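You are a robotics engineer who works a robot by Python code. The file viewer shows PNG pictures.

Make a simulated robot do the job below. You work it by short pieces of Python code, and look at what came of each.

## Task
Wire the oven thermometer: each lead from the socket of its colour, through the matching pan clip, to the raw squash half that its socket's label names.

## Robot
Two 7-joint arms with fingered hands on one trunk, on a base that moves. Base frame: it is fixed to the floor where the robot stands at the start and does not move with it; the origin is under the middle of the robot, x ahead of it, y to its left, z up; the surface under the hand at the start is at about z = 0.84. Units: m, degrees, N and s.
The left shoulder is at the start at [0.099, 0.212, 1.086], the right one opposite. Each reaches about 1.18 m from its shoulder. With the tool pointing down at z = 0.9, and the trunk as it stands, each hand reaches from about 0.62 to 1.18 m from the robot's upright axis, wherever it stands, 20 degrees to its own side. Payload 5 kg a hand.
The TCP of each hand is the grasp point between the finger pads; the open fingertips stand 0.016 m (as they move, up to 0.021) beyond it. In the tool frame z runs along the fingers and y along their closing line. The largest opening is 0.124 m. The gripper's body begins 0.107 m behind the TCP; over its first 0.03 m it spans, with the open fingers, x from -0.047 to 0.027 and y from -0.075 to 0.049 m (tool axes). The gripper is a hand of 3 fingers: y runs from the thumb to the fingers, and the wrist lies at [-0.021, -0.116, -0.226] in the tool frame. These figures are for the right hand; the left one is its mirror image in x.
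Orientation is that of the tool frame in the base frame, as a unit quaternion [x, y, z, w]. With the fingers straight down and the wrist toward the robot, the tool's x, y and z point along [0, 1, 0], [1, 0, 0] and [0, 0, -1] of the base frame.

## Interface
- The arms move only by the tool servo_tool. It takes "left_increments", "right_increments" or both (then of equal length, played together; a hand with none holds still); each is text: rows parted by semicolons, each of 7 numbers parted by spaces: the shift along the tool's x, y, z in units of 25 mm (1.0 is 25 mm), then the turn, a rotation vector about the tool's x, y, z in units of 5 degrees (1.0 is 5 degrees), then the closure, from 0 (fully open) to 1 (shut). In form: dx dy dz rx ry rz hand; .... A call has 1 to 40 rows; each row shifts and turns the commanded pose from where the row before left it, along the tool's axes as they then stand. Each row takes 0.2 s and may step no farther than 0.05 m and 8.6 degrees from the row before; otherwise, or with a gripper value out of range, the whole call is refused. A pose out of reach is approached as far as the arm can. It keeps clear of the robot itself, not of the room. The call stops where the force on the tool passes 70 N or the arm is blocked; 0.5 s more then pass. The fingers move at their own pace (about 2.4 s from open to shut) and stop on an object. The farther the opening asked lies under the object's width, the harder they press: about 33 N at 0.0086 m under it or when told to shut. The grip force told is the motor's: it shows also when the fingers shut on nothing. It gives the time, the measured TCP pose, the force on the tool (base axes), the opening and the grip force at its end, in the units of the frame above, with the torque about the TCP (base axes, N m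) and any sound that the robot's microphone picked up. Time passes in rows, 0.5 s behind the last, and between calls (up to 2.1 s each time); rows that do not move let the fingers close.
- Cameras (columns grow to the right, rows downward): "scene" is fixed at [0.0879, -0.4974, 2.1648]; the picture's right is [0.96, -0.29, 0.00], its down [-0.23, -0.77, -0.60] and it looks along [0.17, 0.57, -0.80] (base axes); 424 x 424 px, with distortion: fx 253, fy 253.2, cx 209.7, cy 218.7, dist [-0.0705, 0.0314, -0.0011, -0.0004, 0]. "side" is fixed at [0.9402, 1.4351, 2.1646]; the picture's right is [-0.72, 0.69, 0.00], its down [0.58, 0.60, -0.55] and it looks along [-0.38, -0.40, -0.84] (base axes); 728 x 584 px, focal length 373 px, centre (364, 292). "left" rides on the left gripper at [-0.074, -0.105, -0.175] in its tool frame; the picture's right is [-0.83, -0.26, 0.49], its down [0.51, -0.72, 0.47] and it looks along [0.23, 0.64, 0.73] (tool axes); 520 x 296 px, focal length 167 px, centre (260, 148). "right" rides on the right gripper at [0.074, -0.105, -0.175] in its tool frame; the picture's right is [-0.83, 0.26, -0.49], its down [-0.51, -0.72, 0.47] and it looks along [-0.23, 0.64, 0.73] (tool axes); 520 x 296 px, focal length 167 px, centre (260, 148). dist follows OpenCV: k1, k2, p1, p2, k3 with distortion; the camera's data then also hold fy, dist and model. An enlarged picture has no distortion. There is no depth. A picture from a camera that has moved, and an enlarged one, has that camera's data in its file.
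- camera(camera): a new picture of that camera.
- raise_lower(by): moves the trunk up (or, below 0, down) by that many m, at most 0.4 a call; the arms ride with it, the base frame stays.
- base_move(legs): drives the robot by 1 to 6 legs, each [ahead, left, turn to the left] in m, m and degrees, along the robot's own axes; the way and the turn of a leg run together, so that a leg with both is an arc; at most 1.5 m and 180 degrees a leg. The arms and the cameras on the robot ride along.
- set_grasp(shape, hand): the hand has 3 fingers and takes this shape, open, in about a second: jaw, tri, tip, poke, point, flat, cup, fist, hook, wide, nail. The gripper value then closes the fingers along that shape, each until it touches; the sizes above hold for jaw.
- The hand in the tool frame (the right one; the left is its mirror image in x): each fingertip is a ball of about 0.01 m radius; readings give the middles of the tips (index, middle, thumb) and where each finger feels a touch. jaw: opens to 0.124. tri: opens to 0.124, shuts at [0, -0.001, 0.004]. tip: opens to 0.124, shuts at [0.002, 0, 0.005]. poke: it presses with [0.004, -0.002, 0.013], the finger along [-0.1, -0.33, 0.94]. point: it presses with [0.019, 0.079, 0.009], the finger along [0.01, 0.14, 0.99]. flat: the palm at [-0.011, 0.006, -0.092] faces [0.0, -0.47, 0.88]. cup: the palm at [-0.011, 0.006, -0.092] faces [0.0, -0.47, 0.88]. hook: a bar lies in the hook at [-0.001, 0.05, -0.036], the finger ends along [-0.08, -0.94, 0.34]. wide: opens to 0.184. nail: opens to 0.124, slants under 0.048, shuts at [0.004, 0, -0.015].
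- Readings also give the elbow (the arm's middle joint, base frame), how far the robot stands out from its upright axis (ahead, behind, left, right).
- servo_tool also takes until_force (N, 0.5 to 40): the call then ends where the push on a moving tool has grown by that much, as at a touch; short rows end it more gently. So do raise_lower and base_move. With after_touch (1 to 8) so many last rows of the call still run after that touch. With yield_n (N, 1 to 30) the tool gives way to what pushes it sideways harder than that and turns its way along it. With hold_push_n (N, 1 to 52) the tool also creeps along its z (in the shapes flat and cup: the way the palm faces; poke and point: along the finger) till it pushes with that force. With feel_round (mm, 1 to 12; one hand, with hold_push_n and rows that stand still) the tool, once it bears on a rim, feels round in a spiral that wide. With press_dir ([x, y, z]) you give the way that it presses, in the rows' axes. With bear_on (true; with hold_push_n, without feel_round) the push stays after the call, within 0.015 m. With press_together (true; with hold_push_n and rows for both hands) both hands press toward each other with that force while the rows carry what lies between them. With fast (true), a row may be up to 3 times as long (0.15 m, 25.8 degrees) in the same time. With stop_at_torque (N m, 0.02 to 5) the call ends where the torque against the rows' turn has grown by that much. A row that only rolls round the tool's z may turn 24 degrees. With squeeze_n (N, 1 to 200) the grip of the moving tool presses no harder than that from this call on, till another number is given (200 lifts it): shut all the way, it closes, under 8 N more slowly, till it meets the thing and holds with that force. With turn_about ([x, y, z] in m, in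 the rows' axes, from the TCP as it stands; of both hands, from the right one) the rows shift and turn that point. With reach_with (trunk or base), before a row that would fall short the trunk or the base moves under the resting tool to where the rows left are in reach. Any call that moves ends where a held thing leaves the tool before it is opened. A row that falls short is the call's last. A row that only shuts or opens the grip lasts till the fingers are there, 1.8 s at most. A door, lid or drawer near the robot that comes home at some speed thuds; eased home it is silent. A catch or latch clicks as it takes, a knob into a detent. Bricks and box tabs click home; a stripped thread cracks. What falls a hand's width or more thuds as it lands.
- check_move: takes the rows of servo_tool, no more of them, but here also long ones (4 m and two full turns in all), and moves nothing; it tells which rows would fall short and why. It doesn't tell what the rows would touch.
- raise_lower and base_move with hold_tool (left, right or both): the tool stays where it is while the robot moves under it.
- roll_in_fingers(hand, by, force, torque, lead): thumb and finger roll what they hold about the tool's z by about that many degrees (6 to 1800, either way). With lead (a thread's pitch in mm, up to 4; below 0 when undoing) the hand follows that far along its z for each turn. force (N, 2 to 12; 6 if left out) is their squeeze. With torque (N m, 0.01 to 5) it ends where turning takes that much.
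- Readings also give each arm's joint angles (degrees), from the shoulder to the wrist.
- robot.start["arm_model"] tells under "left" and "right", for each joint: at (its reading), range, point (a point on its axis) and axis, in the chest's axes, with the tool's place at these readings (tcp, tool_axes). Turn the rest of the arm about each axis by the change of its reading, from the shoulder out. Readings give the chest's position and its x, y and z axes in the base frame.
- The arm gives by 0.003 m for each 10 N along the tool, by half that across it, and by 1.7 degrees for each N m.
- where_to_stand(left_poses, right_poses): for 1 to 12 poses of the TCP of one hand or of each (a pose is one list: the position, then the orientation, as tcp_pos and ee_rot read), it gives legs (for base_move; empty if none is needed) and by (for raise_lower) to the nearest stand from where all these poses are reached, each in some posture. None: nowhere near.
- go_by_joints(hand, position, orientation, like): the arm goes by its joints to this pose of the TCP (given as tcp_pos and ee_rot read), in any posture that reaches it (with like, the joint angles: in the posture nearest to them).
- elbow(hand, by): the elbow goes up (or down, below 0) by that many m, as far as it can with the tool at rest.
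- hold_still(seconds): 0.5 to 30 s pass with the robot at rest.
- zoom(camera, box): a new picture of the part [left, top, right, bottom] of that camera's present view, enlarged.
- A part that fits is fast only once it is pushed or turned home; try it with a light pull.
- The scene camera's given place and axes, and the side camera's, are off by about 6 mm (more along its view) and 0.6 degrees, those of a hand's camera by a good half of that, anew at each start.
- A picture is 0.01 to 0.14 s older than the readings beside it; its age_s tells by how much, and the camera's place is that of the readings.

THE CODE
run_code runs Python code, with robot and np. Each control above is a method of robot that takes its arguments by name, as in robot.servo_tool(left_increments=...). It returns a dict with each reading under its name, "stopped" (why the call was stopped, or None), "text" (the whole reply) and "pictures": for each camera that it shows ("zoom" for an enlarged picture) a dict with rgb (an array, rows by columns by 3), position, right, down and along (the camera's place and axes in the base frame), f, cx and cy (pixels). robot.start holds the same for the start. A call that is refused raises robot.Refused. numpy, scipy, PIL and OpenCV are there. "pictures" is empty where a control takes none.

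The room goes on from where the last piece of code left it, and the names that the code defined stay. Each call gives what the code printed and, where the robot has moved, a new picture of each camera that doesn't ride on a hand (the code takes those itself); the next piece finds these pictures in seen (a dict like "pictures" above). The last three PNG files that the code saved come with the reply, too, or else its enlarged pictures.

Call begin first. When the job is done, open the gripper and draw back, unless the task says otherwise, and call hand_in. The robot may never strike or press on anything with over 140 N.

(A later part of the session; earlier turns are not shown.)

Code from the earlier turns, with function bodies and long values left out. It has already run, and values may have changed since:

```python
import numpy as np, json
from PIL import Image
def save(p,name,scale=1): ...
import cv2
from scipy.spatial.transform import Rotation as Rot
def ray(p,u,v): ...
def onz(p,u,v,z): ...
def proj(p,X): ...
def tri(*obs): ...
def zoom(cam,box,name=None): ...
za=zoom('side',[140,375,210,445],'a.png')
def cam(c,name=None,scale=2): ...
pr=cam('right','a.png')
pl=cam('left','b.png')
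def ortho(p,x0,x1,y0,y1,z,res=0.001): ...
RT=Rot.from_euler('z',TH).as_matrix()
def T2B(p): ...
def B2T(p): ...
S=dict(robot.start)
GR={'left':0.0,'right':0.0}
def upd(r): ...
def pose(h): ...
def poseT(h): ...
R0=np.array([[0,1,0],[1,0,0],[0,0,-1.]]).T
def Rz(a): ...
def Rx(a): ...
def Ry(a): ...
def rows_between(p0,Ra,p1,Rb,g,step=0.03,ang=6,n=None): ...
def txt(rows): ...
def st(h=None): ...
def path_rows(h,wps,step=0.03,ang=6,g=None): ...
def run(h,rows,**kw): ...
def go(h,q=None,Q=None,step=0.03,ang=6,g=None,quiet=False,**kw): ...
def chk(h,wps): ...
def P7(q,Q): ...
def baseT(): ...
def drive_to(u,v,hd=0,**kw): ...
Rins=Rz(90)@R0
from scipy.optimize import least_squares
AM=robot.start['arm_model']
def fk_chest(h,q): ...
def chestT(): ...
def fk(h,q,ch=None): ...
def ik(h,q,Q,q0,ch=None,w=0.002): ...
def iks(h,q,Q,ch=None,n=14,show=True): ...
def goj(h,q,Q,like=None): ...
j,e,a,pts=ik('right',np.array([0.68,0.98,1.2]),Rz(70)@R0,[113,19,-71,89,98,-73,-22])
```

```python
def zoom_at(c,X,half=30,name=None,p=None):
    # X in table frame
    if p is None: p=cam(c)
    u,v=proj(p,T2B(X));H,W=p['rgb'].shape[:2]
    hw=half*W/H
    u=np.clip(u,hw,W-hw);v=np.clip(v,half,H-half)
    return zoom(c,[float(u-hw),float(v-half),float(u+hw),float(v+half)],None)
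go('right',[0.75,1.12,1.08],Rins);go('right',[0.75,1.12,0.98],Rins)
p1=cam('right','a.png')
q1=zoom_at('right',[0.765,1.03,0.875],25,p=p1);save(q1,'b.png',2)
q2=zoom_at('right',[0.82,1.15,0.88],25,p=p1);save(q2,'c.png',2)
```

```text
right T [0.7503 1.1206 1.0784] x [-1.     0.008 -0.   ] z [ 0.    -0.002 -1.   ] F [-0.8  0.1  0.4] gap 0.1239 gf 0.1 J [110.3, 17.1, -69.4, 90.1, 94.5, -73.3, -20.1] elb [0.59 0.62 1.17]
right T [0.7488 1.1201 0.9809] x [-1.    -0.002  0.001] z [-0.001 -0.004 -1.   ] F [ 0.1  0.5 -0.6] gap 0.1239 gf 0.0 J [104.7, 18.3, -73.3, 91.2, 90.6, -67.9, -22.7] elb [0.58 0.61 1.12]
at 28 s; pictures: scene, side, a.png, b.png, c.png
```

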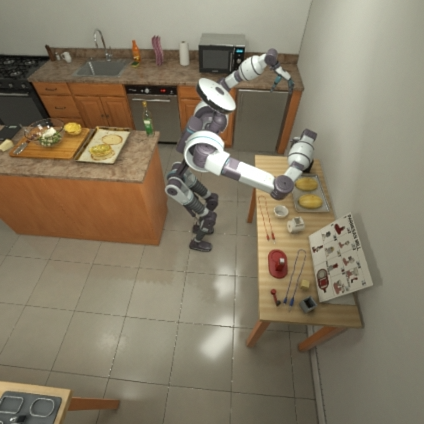

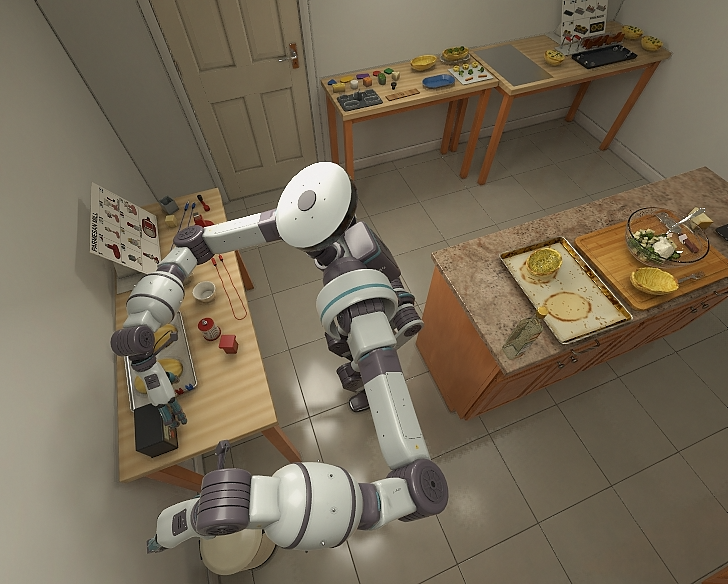

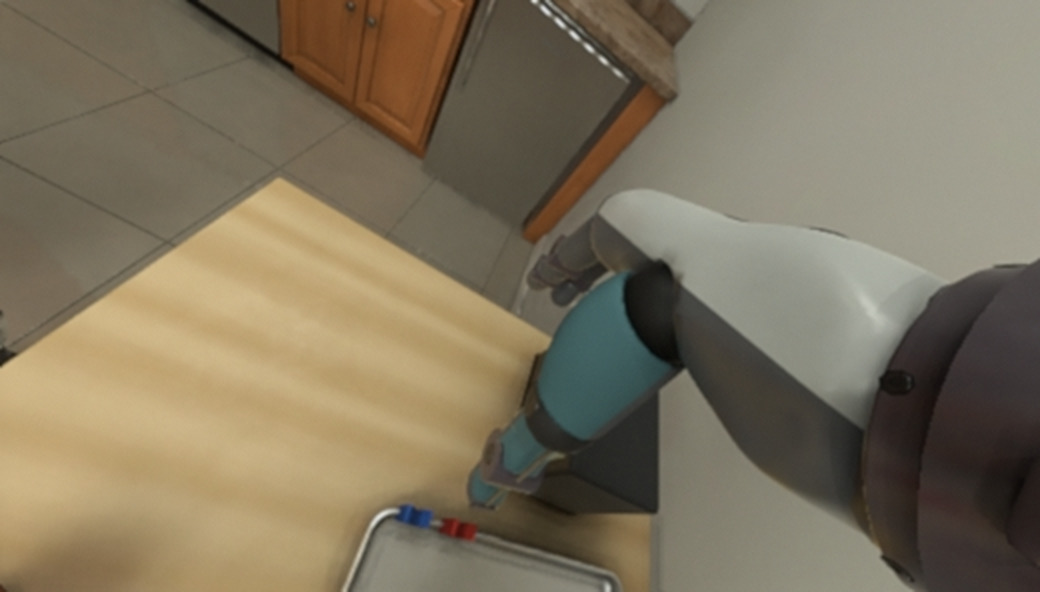

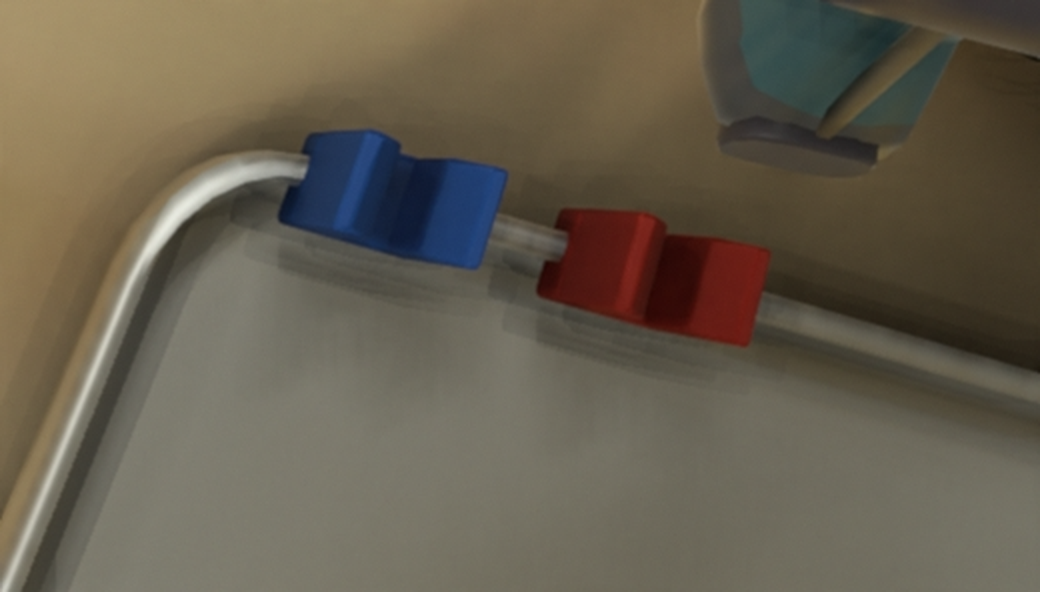

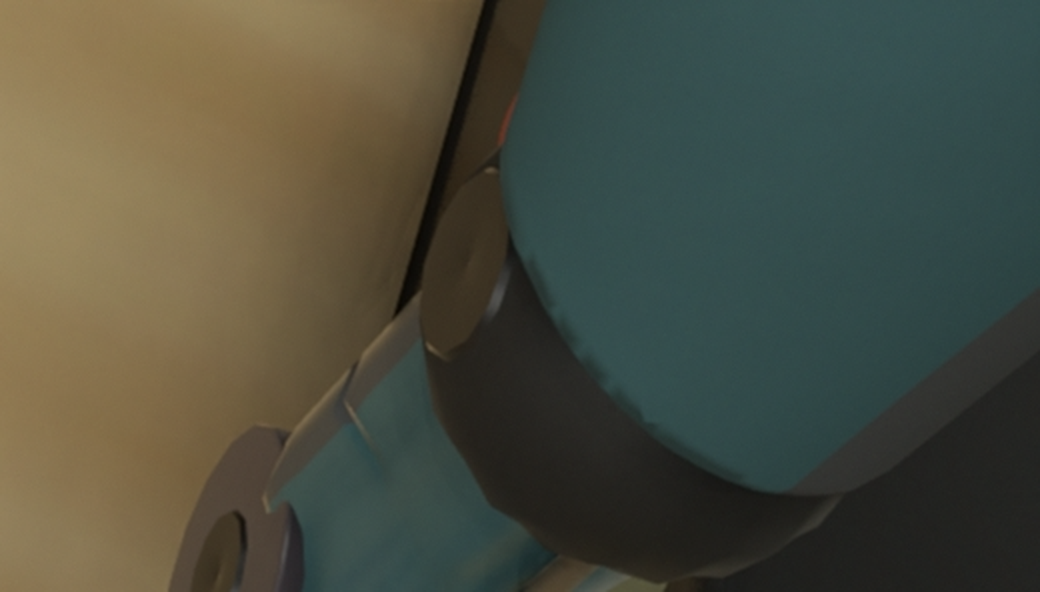

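```python
go('right',[0.66,1.10,0.98],Rins)
p2=cam('right')
q3=zoom_at('right',[0.765,1.03,0.875],25,p=p2)
q4=zoom_at('right',[0.82,1.15,0.88],25,p=p2)
save(p2,'a.png',2);save(q3,'b.png',2);save(q4,'c.png',2)
Rv=Rx(-45)@Rz(-90)@R0
print(Rv)
_=iks('left',[0.82,1.36,0.97],Rv)
st('left')
```

```text
right T [0.6626 1.101  0.9777] x [-1.    -0.002 -0.004] z [ 0.004  0.003 -1.   ] F [-0.3  0.2 -0.6] gap 0.1239 gf 0.1 J [102.9, 24.2, -74.0, 107.0, 86.3, -66.3, -12.2] elb [0.56 0.57 1.11]
[[ 1.      0.      0.    ]
 [ 0.     -0.7071 -0.7071]
 [-0.      0.7071 -0.7071]]
[ 96.  58. -74.  55. -16.  91.  81.] elbow [0.41 1.54 1.12] wrist [0.84 1.6  1.05]
[  75.   46.  -22.   55.  131. -102.  -84.] elbow [0.41 1.49 1.01] wrist [0.84 1.6  1.05]
[ 126.   53. -134.   55. -162.  -92. -118.] elbow [0.45 1.53 1.24] wrist [0.84 1.6  1.05]
left T [0.6368 1.5312 1.2384] x [ 0.015  1.    -0.002] z [-0.001 -0.002 -1.   ] F [-0.2 -0.3  0.8] gap 0.1235 gf 0.1 J [39.0, 83.9, 26.7, 107.8, 84.9, -91.8, 15.0] elb [0.18 1.64 1.19]
at 29 s; pictures: scene, side, a.png, b.png, c.png
```

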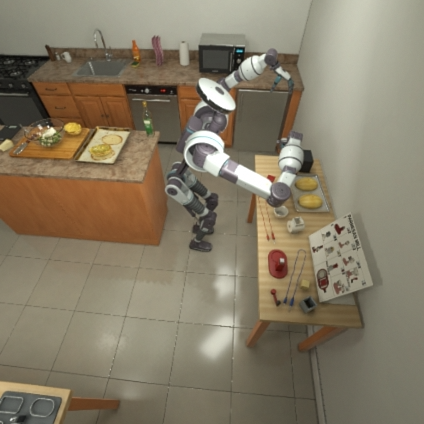

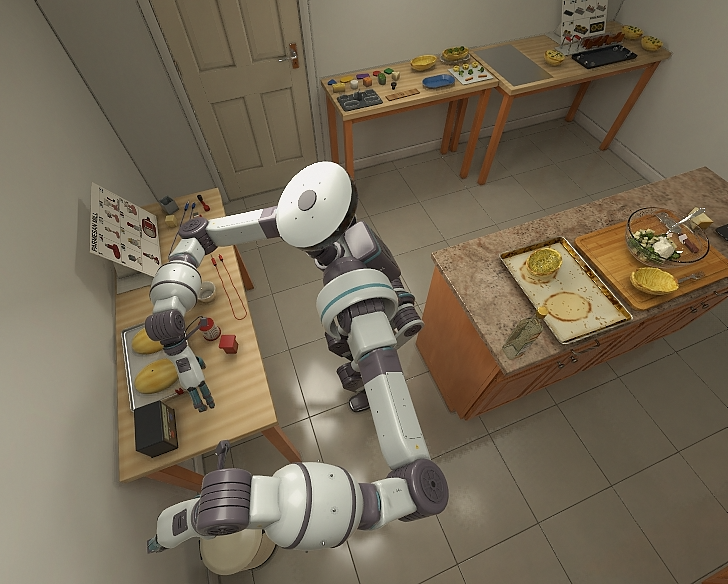

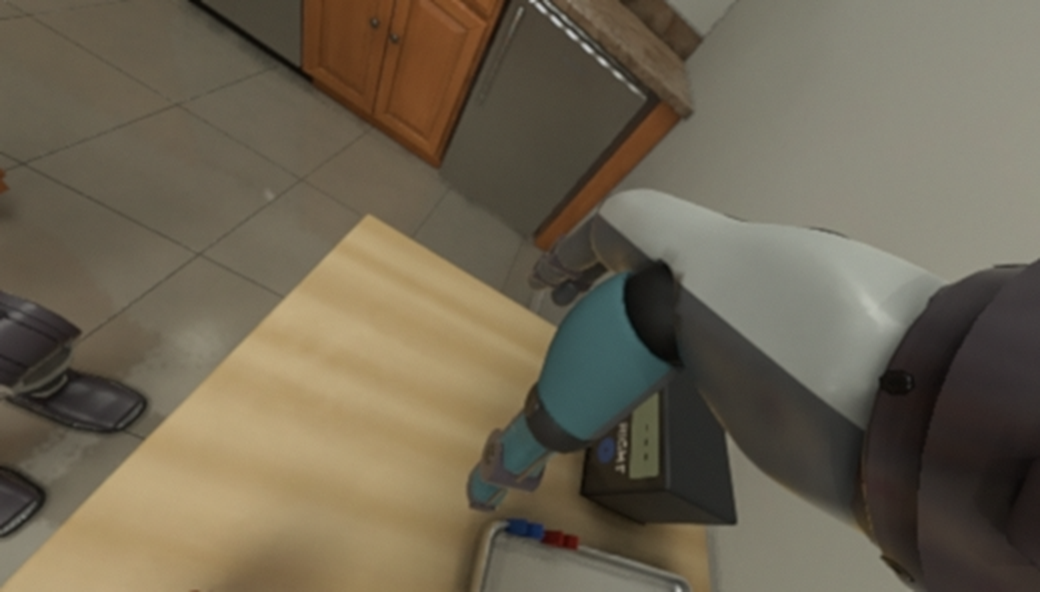

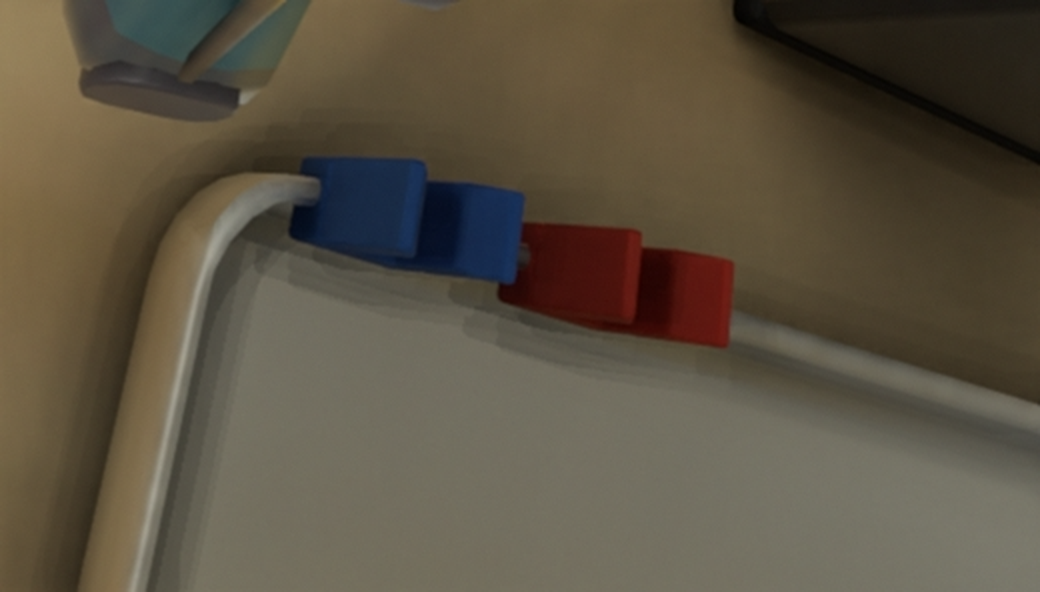

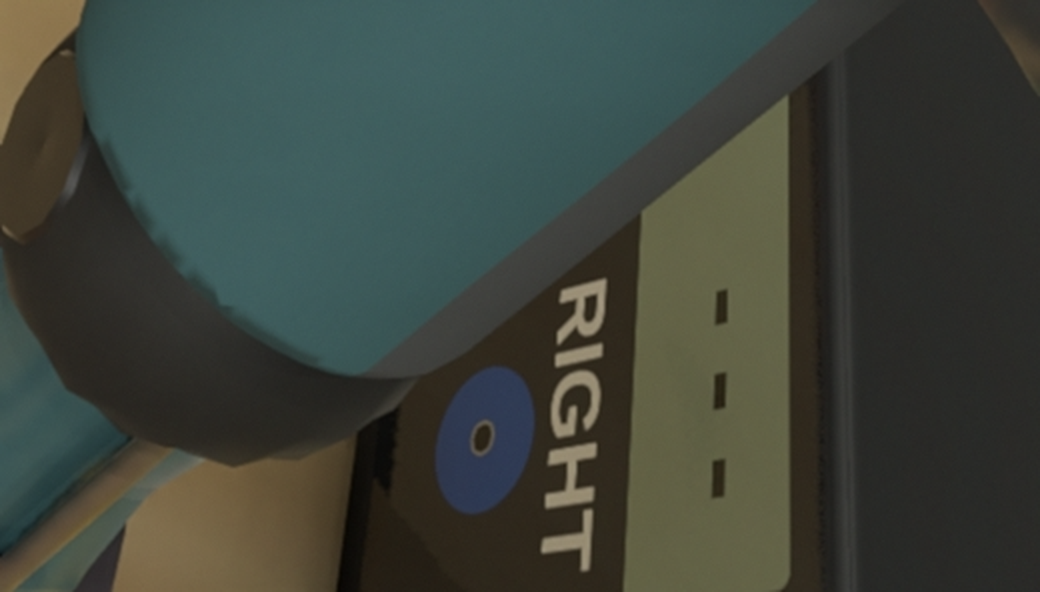

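```python
go('right',[0.72,0.92,1.03],Rins)
p3=cam('right')
q5=zoom_at('right',[0.765,1.03,0.875],25,p=p3)
q6=zoom_at('right',[0.82,1.15,0.88],25,p=p3)
Rv=Rx(-35)@Rz(-90)@R0
print(chk('left',[([0.72,1.42,1.15],Rz(-70)@R0),([0.80,1.36,1.0],Rv)]))
save(p3,'a.png',2);save(q5,'b.png',2);save(q6,'c.png',2)
```

```text
right T [0.7195 0.9203 1.0314] x [-1.    -0.002 -0.001] z [ 0.001  0.006 -1.   ] F [ 0.4 -0.5 -0.1] gap 0.1239 gf 0.1 J [104.1, 40.5, -66.9, 105.3, 100.8, -72.9, -29.7] elb [0.5  0.45 1.14]
every row is in reach
left fingertips at the last pose, as now bent (base frame): [[1.225, 0.9, 1.038], [1.248, 0.89, 1.037], [1.279, 1.006, 0.958]]
at 31 s; pictures: scene, side, a.png, b.png, c.png
```

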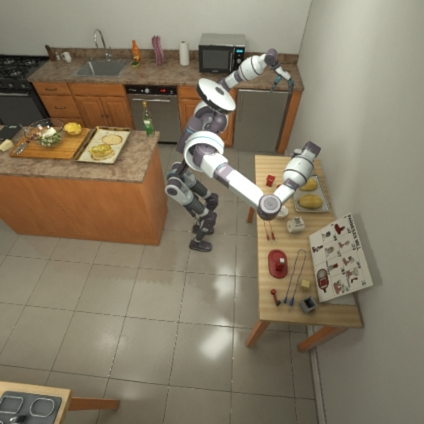

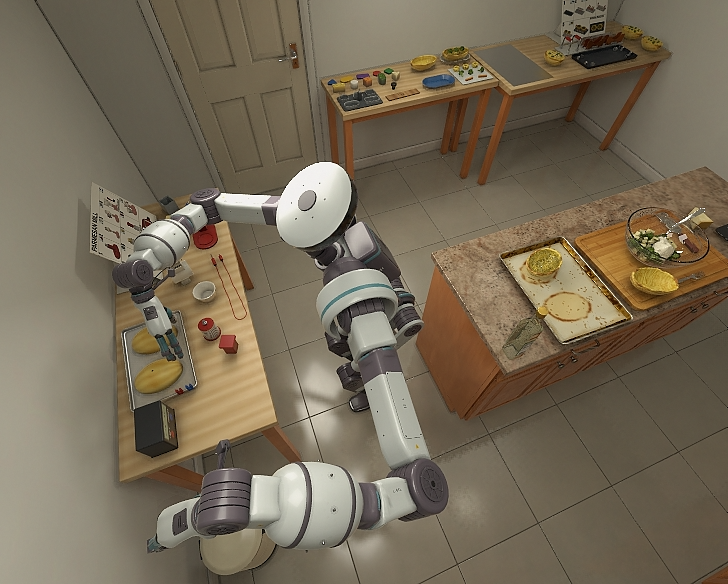

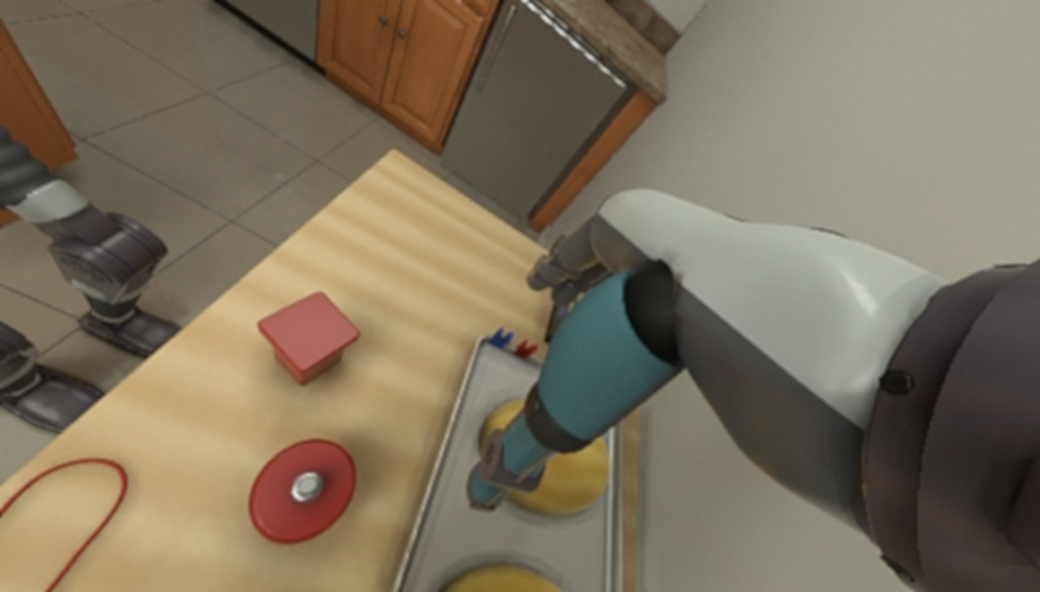

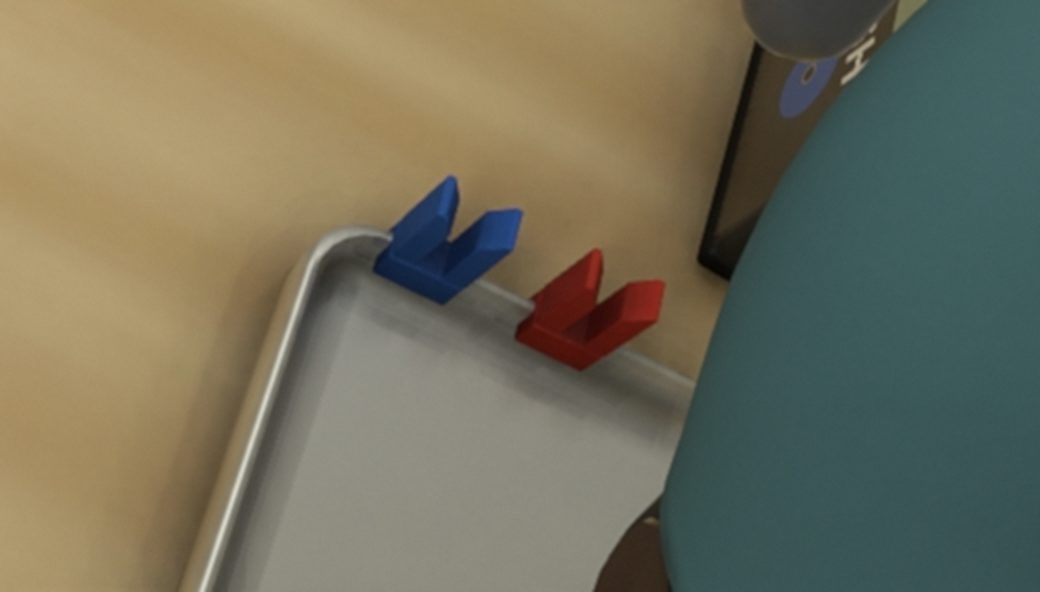

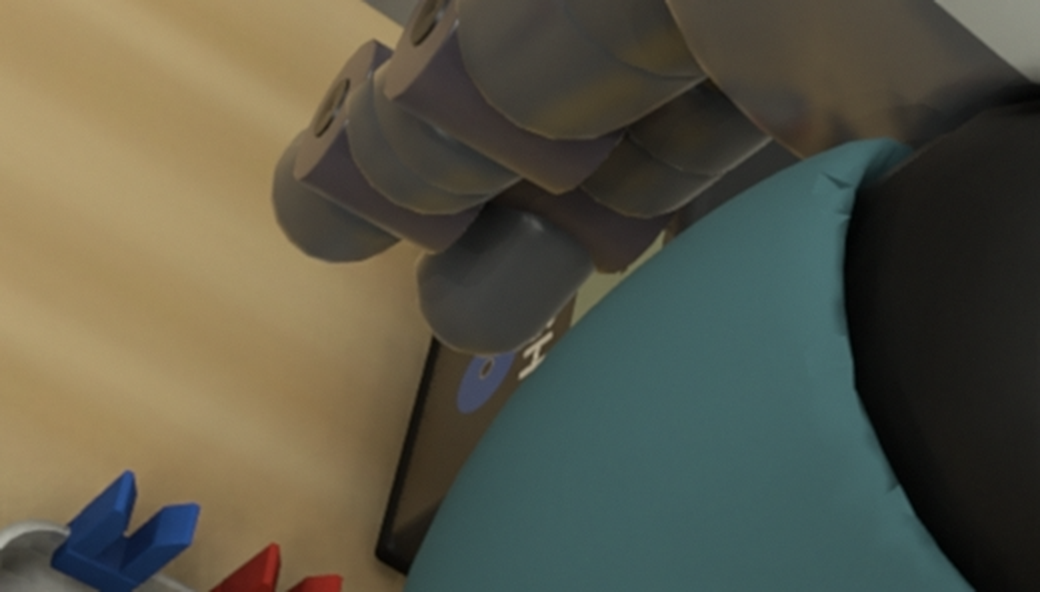

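```python
go('left',[0.72,1.42,1.15],Rz(-70)@R0);go('left',[0.80,1.36,1.0],Rv)
p4=cam('left')
q7=zoom_at('left',[0.765,1.03,0.875],25,p=p4)
q8=zoom_at('left',[0.82,1.15,0.88],25,p=p4)
save(p4,'a.png',2);save(q7,'b.png',2);save(q8,'c.png',2)
```

```text
left T [0.7199 1.4206 1.1502] x [ 0.94   0.34  -0.002] z [ 0.    -0.006 -1.   ] F [-0.8  0.1  0.5] gap 0.1235 gf 0.0 J [-0.4, 111.5, 29.6, 91.1, 141.9, -70.0, -64.2] elb [0.26 1.6  1.38]
left T [0.7999 1.36   1.002 ] x [1.    0.001 0.004] z [ 0.004 -0.561 -0.828] F [-0.4  0.4 -0.2] gap 0.1235 gf 0.0 J [-64.2, 116.1, 81.9, 66.5, 165.0, -83.3, -98.9] elb [0.38 1.57 1.2 ]
at 36 s; pictures: scene, side, a.png, b.png, c.png
```

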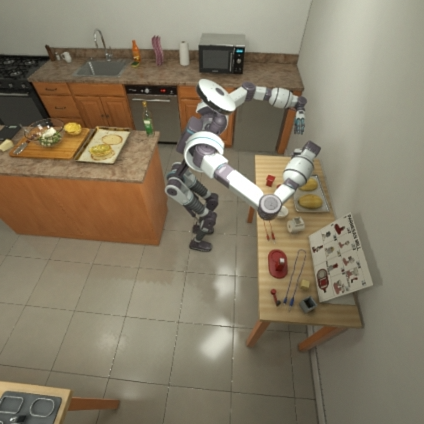

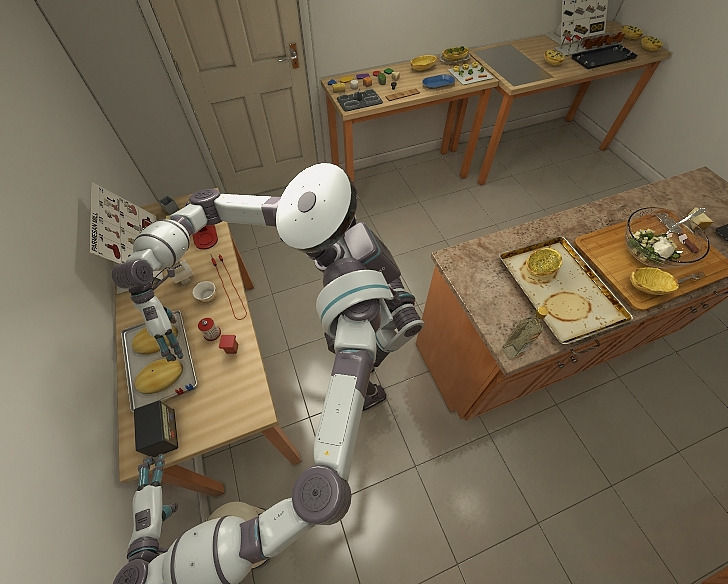

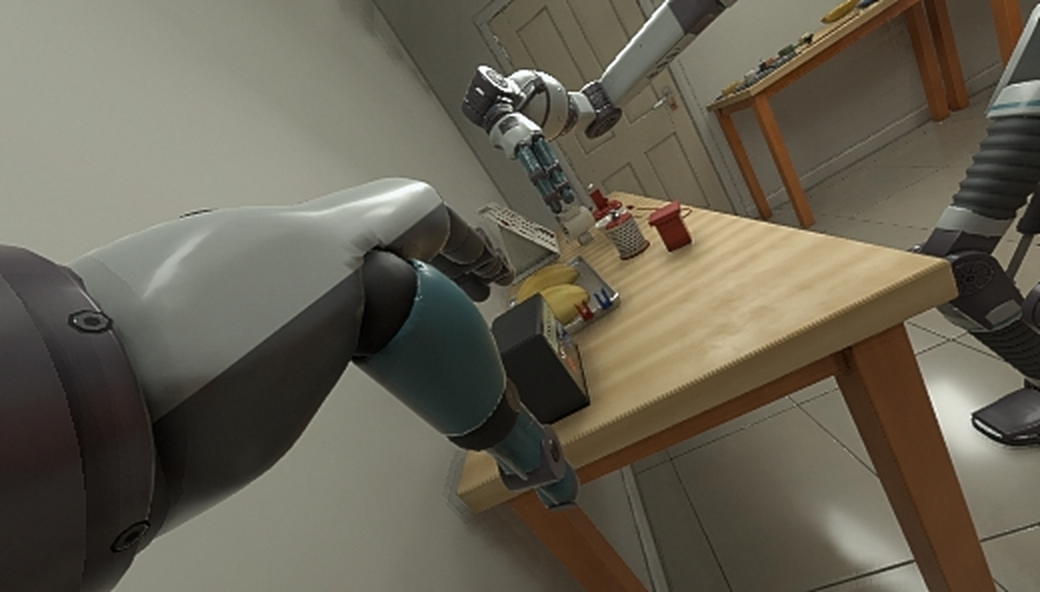

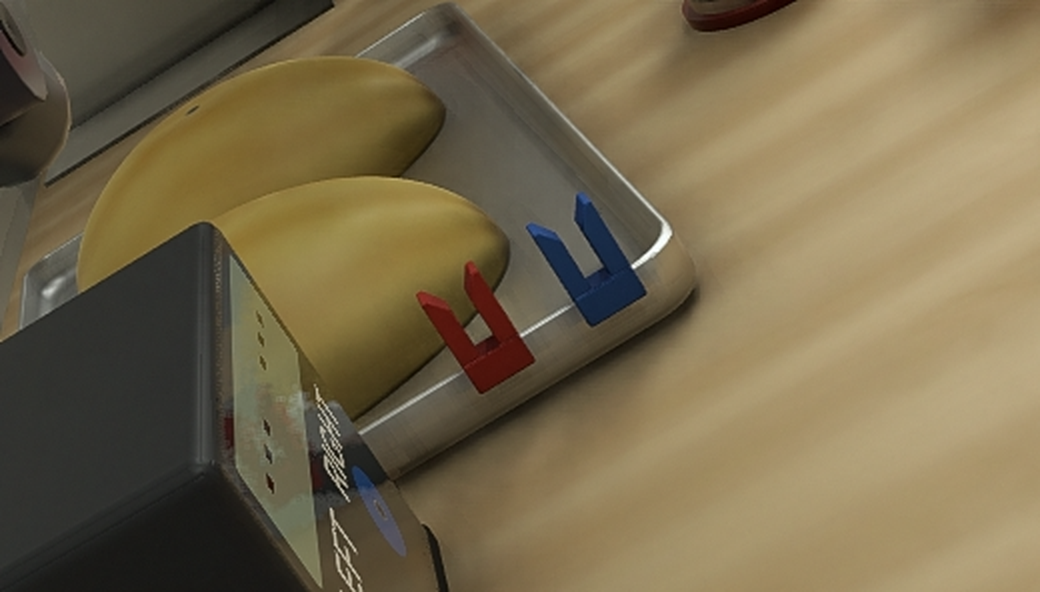

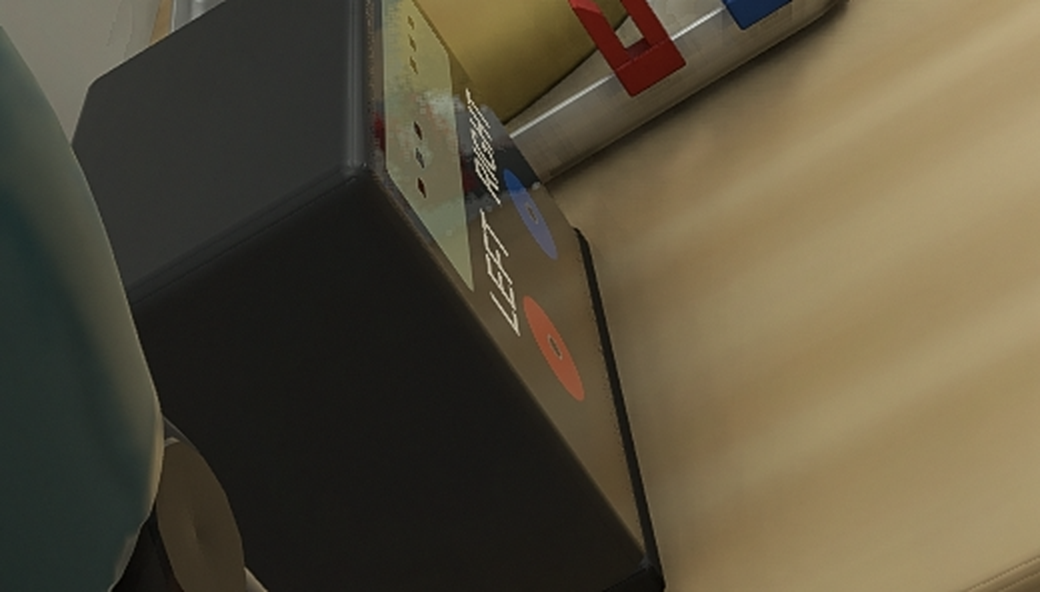

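```python
def triT(*obs):
    X,e=tri(*obs);return B2T(X),e
def h2(p,u,v): return (p,u/2,v/2)
print('blue sock',triT(h2(q4,483,438),h2(q5,809,73),h2(q8,531,214),h2(q7,380,509)))
print('blue sock (right only)',triT(h2(q4,483,438),h2(q5,809,73)))
print('red sock',triT(h2(q8,555,348),(za,346,493)))
print('blue sock',triT(h2(q8,531,214),(za,332,351)))
print('table corner',triT(h2(p1,279,177),h2(p2,367,213),h2(p3,394,149),h2(p4,949,260)))
print('blue clip front tip -v',triT(h2(q1,345,232),h2(q3,412,254),h2(q7,580,194)))
print('right hole',triT(h2(q7,192,110),(pr,221/2,17/2),(pl,585/2,110/2)))
print(q4['position'],q4['right'],q4['f'],q4['cx'],S['right_tcp_pos'],S['right_ee_rot'])
```

```text
blue sock (array([0.8132, 1.121 , 0.8826]), [0.001, 0.0011, 0.0001, 0.0005])
blue sock (right only) (array([0.8158, 1.1237, 0.8789]), [0.0002, 0.0002])
red sock (array([0.8062, 1.1925, 0.8868]), [0.0042, 0.0042])
blue sock (array([0.806 , 1.1339, 0.8871]), [0.0047, 0.0047])
table corner (array([0.4867, 1.2565, 0.8436]), [0.0017, 0.001, 0.0023, 0.0035])
blue clip front tip -v (array([0.7373, 1.0288, 0.8919]), [0.0008, 0.0001, 0.0008])
right hole (array([0.8563, 0.7654, 0.9089]), [0.0007, 0.0025, 0.0025])
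[0.9215 0.6964 1.1531] [ 0.8643 -0.0742  0.4976] 989.8 -13.5 [1.0146, 0.5763, 1.032] [0.193, 0.981, 0.002, 0.002]
at 36 s; pictures: none, as the robot has not moved
```

```python
def grip(h,g,n=1,**kw):
    r=run(h,[[0,0,0,0,0,0,g]]*n,**kw);return r
go('left',[0.70,1.36,1.10],Rz(-60)@R0)
for sh in ['tip','nail']:
    upd(robot.set_grasp(shape=sh,hand='left'));GR['left']=0
    for g in [0.5,0.7,0.8,0.88,1.0]:
        r=grip('left',g,2);print(sh,g,S['left_finger_gap'],S['left_fingertips'],S['left_grasp_force'])
        if g==0.88:
            p=cam('left');save(zoom('left',[200,110,340,250]),'a.png' if sh=='tip' else 'b.png',2)
```

```text
left T [0.6996 1.3615 1.0988] x [ 0.863  0.505 -0.003] z [ 0.004 -0.013 -1.   ] F [-1.   0.2  0.1] gap 0.1235 gf 0.1 J [-37.7, 99.3, 74.9, 104.8, 118.4, -66.7, -38.1] elb [0.25 1.63 1.26]
tip 0.5 0.0611 [[0.0004, 0.0402, 0.0048], [0.0134, -0.0036, -0.0561], [-0.0006, -0.0415, 0.0042]] 0.1
tip 0.7 0.0364 [[0.0001, 0.0279, 0.0055], [0.0134, -0.0036, -0.0561], [0.0003, -0.0291, 0.0019]] 0.1
tip 0.8 0.0221 [[-0.0022, 0.022, 0.0061], [0.0128, -0.0039, -0.0557], [0.0, -0.0224, 0.003]] 0.1
tip 0.88 0.0135 [[-0.0024, 0.0163, 0.0046], [0.0133, -0.0048, -0.0576], [0.001, -0.0168, 0.003]] 0.0
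tip 1.0 0.0 [[-0.004, 0.0047, 0.0041], [0.0123, -0.005, -0.0595], [0.001, -0.0087, 0.0029]] 33.2
nail 0.5 0.0636 [[-0.002, 0.0335, -0.0033], [0.0137, -0.005, -0.0579], [-0.001, -0.0341, -0.0007]] 0.1
nail 0.7 0.0371 [[-0.0042, 0.0283, -0.0141], [0.0124, -0.005, -0.0574], [-0.0024, -0.0301, -0.0168]] 0.0
nail 0.8 0.0248 [[-0.0049, 0.0219, -0.0137], [0.0128, -0.0039, -0.0571], [-0.0026, -0.0239, -0.0162]] 0.0
nail 0.88 0.0145 [[-0.0052, 0.0177, -0.0157], [0.0128, -0.0039, -0.0571], [-0.003, -0.0175, -0.0167]] 0.0
nail 1.0 0.0 [[-0.008, 0.0051, -0.0147], [0.0126, -0.004, -0.0609], [-0.0012, -0.0074, -0.0179]] 33.2
at 55 s; pictures: scene, side, a.png, b.png
```

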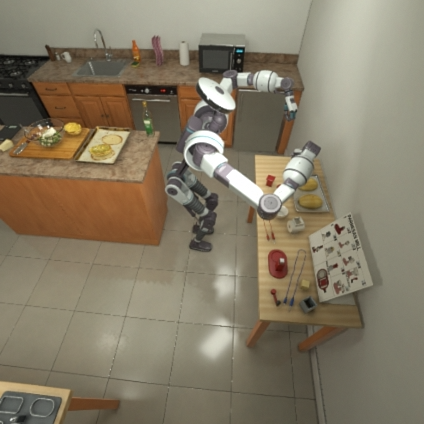

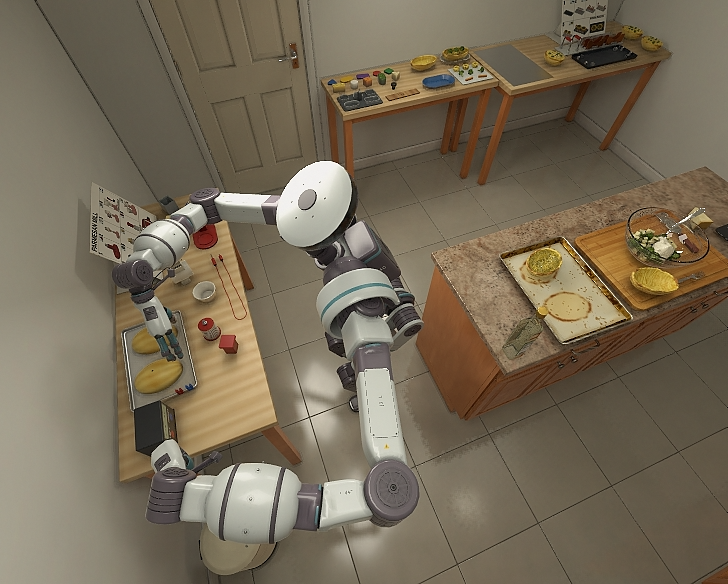

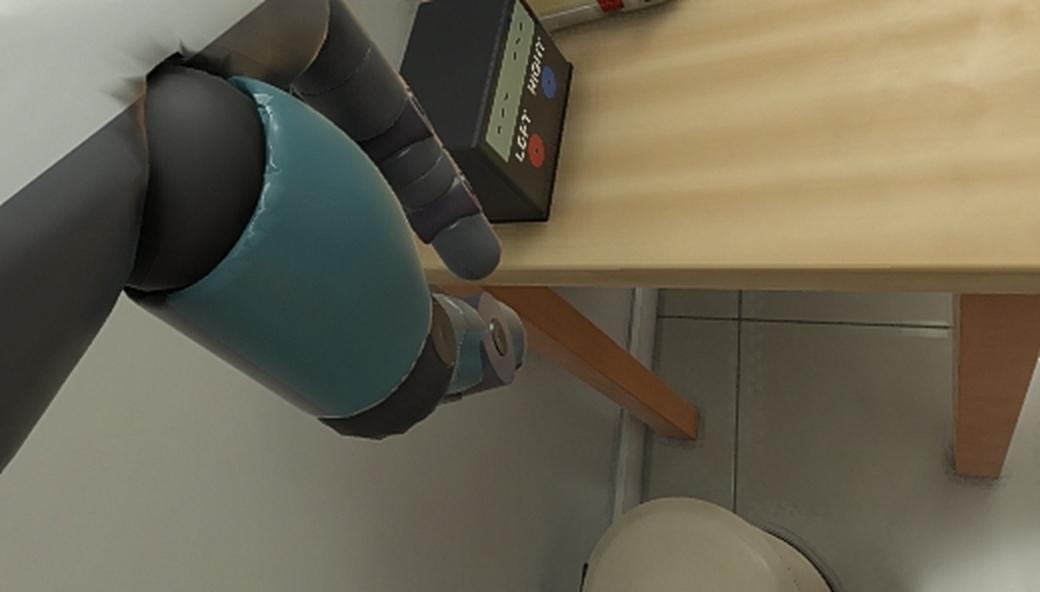

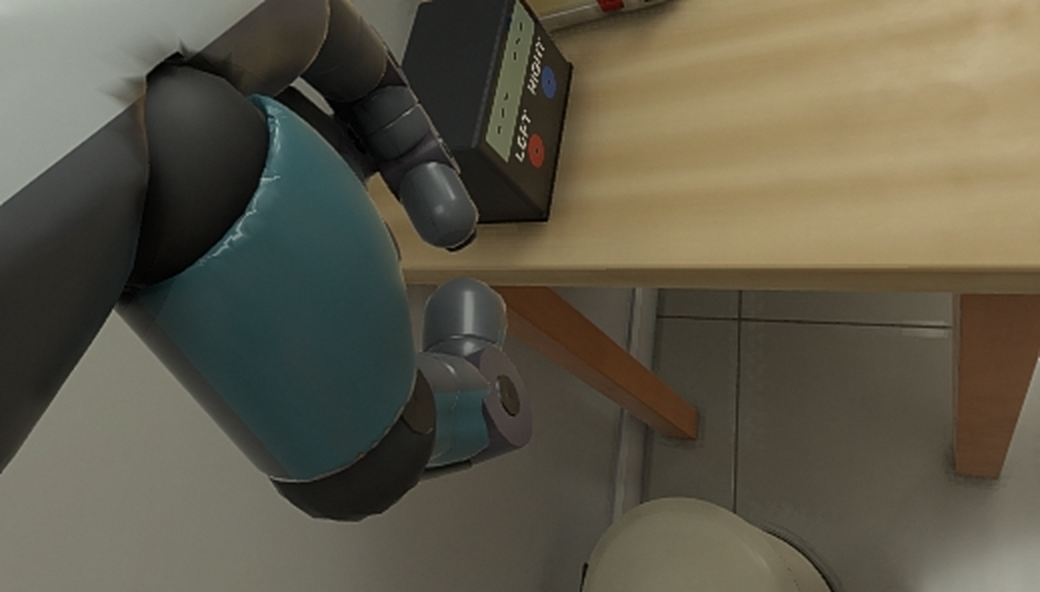

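```python
from scipy import ndimage as ndi
upd(robot.set_grasp(shape='tip',hand='left'));GR['left']=0
PTS={'rs':np.array([0.812,1.180,0.882]),'bs':np.array([0.8135,1.1215,0.882]),'lh':np.array([0.855,0.930,0.908]),'rh':np.array([0.856,0.766,0.908])}
OBS=[]
def detect(z,name):
    im=np.asarray(z['rgb']).astype(float);u,v=proj(z,T2B(PTS[name]))
    d=np.linalg.norm(T2B(PTS[name])-z['position']);s=z['f']/d/1000 # px per mm
    H,W=im.shape[:2];Y,X=np.mgrid[:H,:W];near=(X-u)**2+(Y-v)**2<(22*s)**2
    if name in('rs','bs'):
        m=((im[...,0]>1.75*im[...,1])&(im[...,0]>60)) if name=='rs' else ((im[...,2]>1.25*im[...,0])&(im[...,2]>1.15*im[...,1])&(im[...,2]>35))
        m=ndi.binary_fill_holes(ndi.binary_closing(m&near,iterations=1))
    else:
        g=im[...,0];bg=ndi.median_filter(g,int(10*s)|1)
        m=(g<0.6*bg)&near&(bg>70)&(im[...,2]<70)
    lab,n=ndi.label(m)
    if n==0: return None
    best=None
    for i in range(1,n+1):
        ys,xs=np.nonzero(lab==i)
        if len(xs)<5: continue
        sc_=len(xs) if name in('rs','bs') else -np.hypot(xs.mean()-u,ys.mean()-v)
        if best is None or sc_>best[0]: best=(sc_,xs.mean(),ys.mean())
    return None if best is None else best[1:]
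def observe(h,names):
    p=cam(h);out=[]
    for nme in names:
        u,v=proj(p,T2B(PTS[nme]))
        if not(8<u<512 and 8<v<288) or (T2B(PTS[nme])-p['position'])@p['along']<0: continue
        z=zoom_at(h,PTS[nme],25,p=p);d=detect(z,nme)
        if d is None: continue
        OBS.append(dict(h=h,n=nme,z=z,uv=d,pose=pose(h)));out.append(len(OBS)-1)
    return out
def sheet(idx,name):
    tiles=[]
    for i in idx:
        o=OBS[i];im=np.asarray(o['z']['rgb']).astype('uint8');u,v=o['uv']
        M=np.array([[2.,0,100-2*u],[0,2.,100-2*v]]);t=cv2.warpAffine(im,M,(200,200),flags=cv2.INTER_CUBIC)
        cv2.drawMarker(t,(100,100),(0,255,0),cv2.MARKER_CROSS,6);cv2.putText(t,'%d %s %s'%(i,o['h'][0],o['n']),(3,14),0,0.5,(255,255,255));tiles.append(t)
    while len(tiles)%6: tiles.append(np.zeros((200,200,3),'uint8'))
    Image.fromarray(np.vstack([np.hstack(tiles[i:i+6]) for i in range(0,len(tiles),6)])).save(name)
go('right',[0.66,0.62,1.15],Rz(40)@R0)
grip('left',0.9,2)
idx=observe('left',PTS)
for q,Q in [([0.72,1.25,1.02],Rz(-30)@R0),([0.70,1.27,0.96],Rz(0)@R0),([0.78,1.15,1.03],Rz(-20)@R0),([0.80,1.02,1.03],Rz(-30)@R0),([0.84,0.90,1.02],Rz(-10)@R0)]:
    go('left',q,Q);upd(robot.hold_still(seconds=0.6));idx+=observe('left',PTS)
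sheet(idx,'a.png')
```

```text
right T [0.659  0.6193 1.151 ] x [-0.638  0.77   0.005] z [-0.     0.006 -1.   ] F [ 0.1 -0.3  0.3] gap 0.1239 gf 0.0 J [107.5, 77.7, -57.7, 119.7, 97.9, -72.7, 2.5] elb [0.25 0.28 1.22]
left T [0.7207 1.2473 1.0221] x [0.501 0.866 0.003] z [-0.005  0.006 -1.   ] F [0.  1.  0.6] gap 0.0138 gf 0.1 J [-39.8, 105.6, 68.4, 120.1, 83.0, -51.7, 19.7] elb [0.3  1.61 1.27]
left T [0.6996 1.2706 0.9587] x [-0.004  1.    -0.008] z [-0.003 -0.008 -1.   ] F [ 0.3 -0.1 -0.4] gap 0.0138 gf 0.1 J [-42.8, 104.4, 63.4, 127.9, 55.5, -60.3, 64.1] elb [0.29 1.61 1.26]
left T [0.7802 1.1513 1.0293] x [0.339 0.941 0.002] z [-0.004  0.004 -1.   ] F [-0.2  0.  -0.6] gap 0.0138 gf 0.0 J [-41.6, 120.8, 69.0, 116.2, 72.2, -54.2, 45.6] elb [0.4  1.55 1.31]
left T [0.7977 1.017  1.03  ] x [0.506 0.862 0.003] z [-0.001  0.004 -1.   ] F [ 0.3 -0.1  0. ] gap 0.0138 gf 0.1 J [-43.5, 134.9, 71.7, 111.4, 74.3, -51.7, 44.9] elb [0.49 1.47 1.32]
left T [0.8308 0.9284 1.0213] x [ 0.246  0.969 -0.005] z [ 0.    -0.006 -1.   ] F [-0.7  0.5  0.2] gap 0.0137 gf 0.1 J [-58.1, 146.7, 87.8, 104.9, 60.1, -70.5, 64.4] elb [0.56 1.39 1.25]
at 74 s; pictures: scene, side, a.png
```

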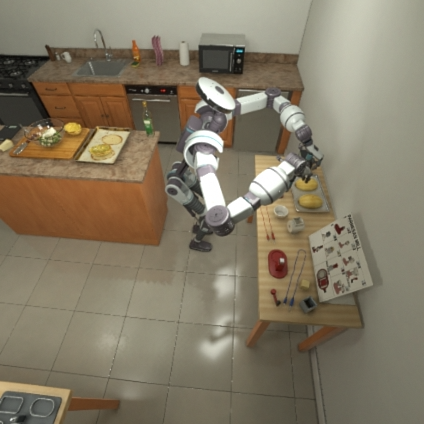

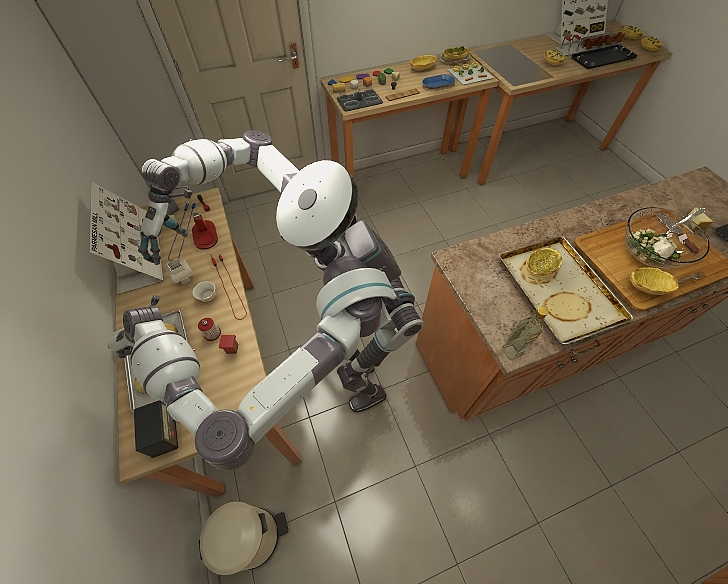

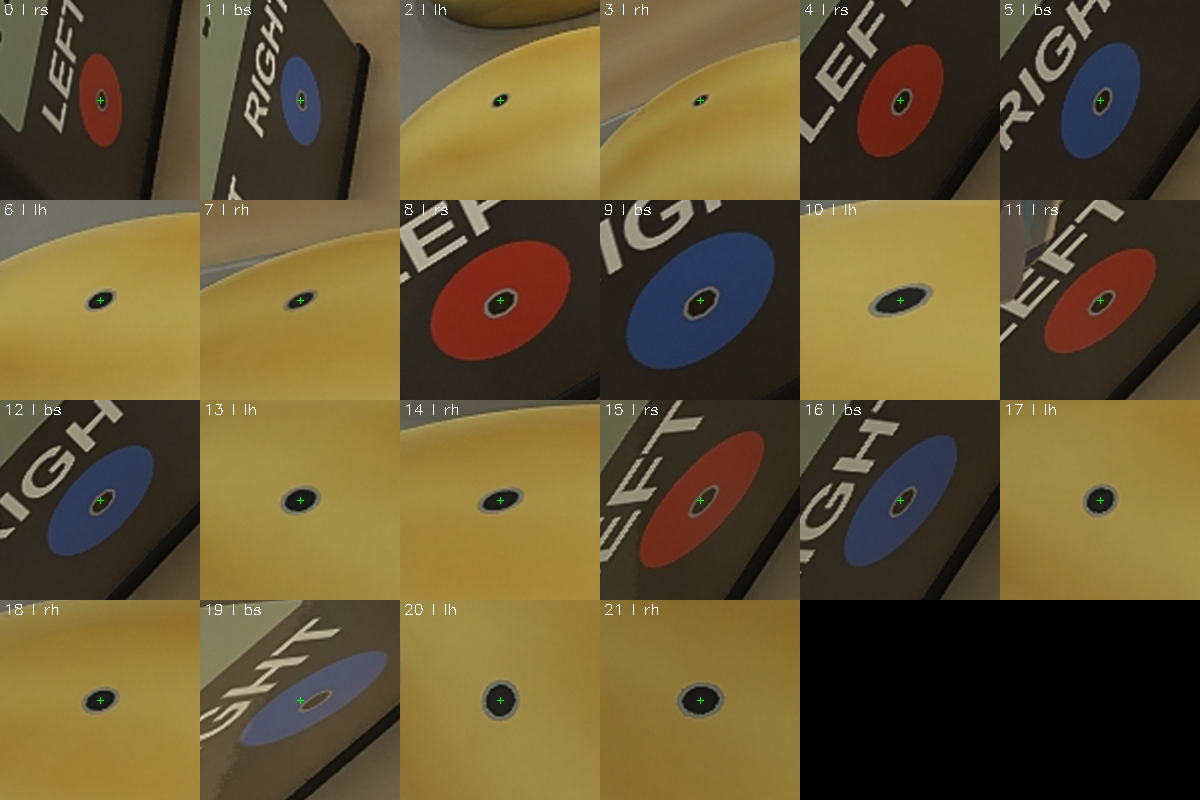

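```python
OBS[19]['bad']=True
go('left',[0.70,1.20,1.15],Rz(-30)@R0);go('left',[0.62,1.50,1.18],Rz(-30)@R0)
upd(robot.set_grasp(shape='tip',hand='right'));GR['right']=0;grip('right',0.9,2)
idx=[]
for q,Q in [([0.76,0.66,1.05],Rz(20)@R0),([0.80,0.72,1.02],Rz(0)@R0),([0.82,0.86,1.03],Rz(15)@R0),([0.72,1.02,0.99],Rz(10)@R0),([0.70,1.06,0.95],Rz(5)@R0),([0.86,1.0,1.05],Rz(70)@R0)]:
    if q[0]>0.85: go('right',[0.72,1.04,1.06],Rz(20)@R0)
    go('right',q,Q);upd(robot.hold_still(seconds=0.6));idx+=observe('right',PTS)
sheet(idx,'a.png')
```

```text
left T [0.7011 1.1986 1.1496] x [ 0.501  0.866 -0.   ] z [ 0.005 -0.003 -1.   ] F [0.7 0.7 0.2] gap 0.0137 gf 0.0 J [-37.4, 109.2, 83.7, 121.7, 90.2, -65.2, 24.7] elb [0.32 1.6  1.29]
left T [0.6174 1.5018 1.1804] x [ 0.501  0.866 -0.002] z [-0.002 -0.001 -1.   ] F [-0.3 -0.9  0.2] gap 0.0137 gf 0.1 J [-27.6, 84.1, 80.8, 108.2, 104.3, -79.1, -14.2] elb [0.13 1.64 1.22]
right T [0.7593 0.6589 1.0493] x [-0.344  0.939  0.001] z [-0.012 -0.003 -1.   ] F [0.4 0.4 0.9] gap 0.0133 gf 0.1 J [105.2, 67.0, -68.3, 115.5, 73.1, -68.4, 28.1] elb [0.33 0.31 1.19]
right T [0.799  0.7209 1.0207] x [-0.001  1.     0.005] z [ 0.003  0.005 -1.   ] F [-1.1 -0.7  0.2] gap 0.0134 gf 0.1 J [104.1, 55.9, -70.5, 114.5, 55.6, -78.8, 56.3] elb [0.41 0.36 1.17]
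right T [0.8198 0.8578 1.0294] x [-0.261  0.965 -0.002] z [-0.004 -0.003 -1.   ] F [ 0.3 -0.1  0.1] gap 0.0134 gf 0.1 J [106.0, 42.3, -71.8, 109.0, 57.4, -77.7, 48.6] elb [0.49 0.44 1.16]
right T [0.7188 1.0202 0.9924] x [-0.17   0.985  0.001] z [ 0.008  0.002 -1.   ] F [-0.2  0.3  0.7] gap 0.0134 gf 0.1 J [104.4, 26.9, -77.3, 117.8, 45.8, -91.8, 73.8] elb [0.55 0.54 1.14]
right T [0.7013 1.0616 0.9479] x [-0.084  0.996 -0.   ] z [-0.003 -0.001 -1.   ] F [-0.1  0.4  0.1] gap 0.0134 gf 0.1 J [102.1, 21.0, -79.7, 116.3, 41.1, -96.5, 81.3] elb [0.57 0.6  1.1 ]
right T [0.7209 1.0395 1.0621] x [-0.347  0.938 -0.003] z [ 0.004 -0.002 -1.   ] F [ 0.2 -0.3  0.3] gap 0.0134 gf 0.0 J [109.0, 25.5, -72.0, 115.8, 54.5, -90.1, 62.6] elb [0.56 0.56 1.16]
right T [0.8587 0.9998 1.0501] x [-0.939  0.345  0.006] z [-0.006  0.002 -1.   ] F [ 0.2 -0.7 -0.6] gap 0.0134 gf 0.0 J [106.8, 25.1, -66.1, 84.6, 87.3, -71.8, -15.3] elb [0.56 0.56 1.15]
at 98 s; pictures: scene, side, a.png
```

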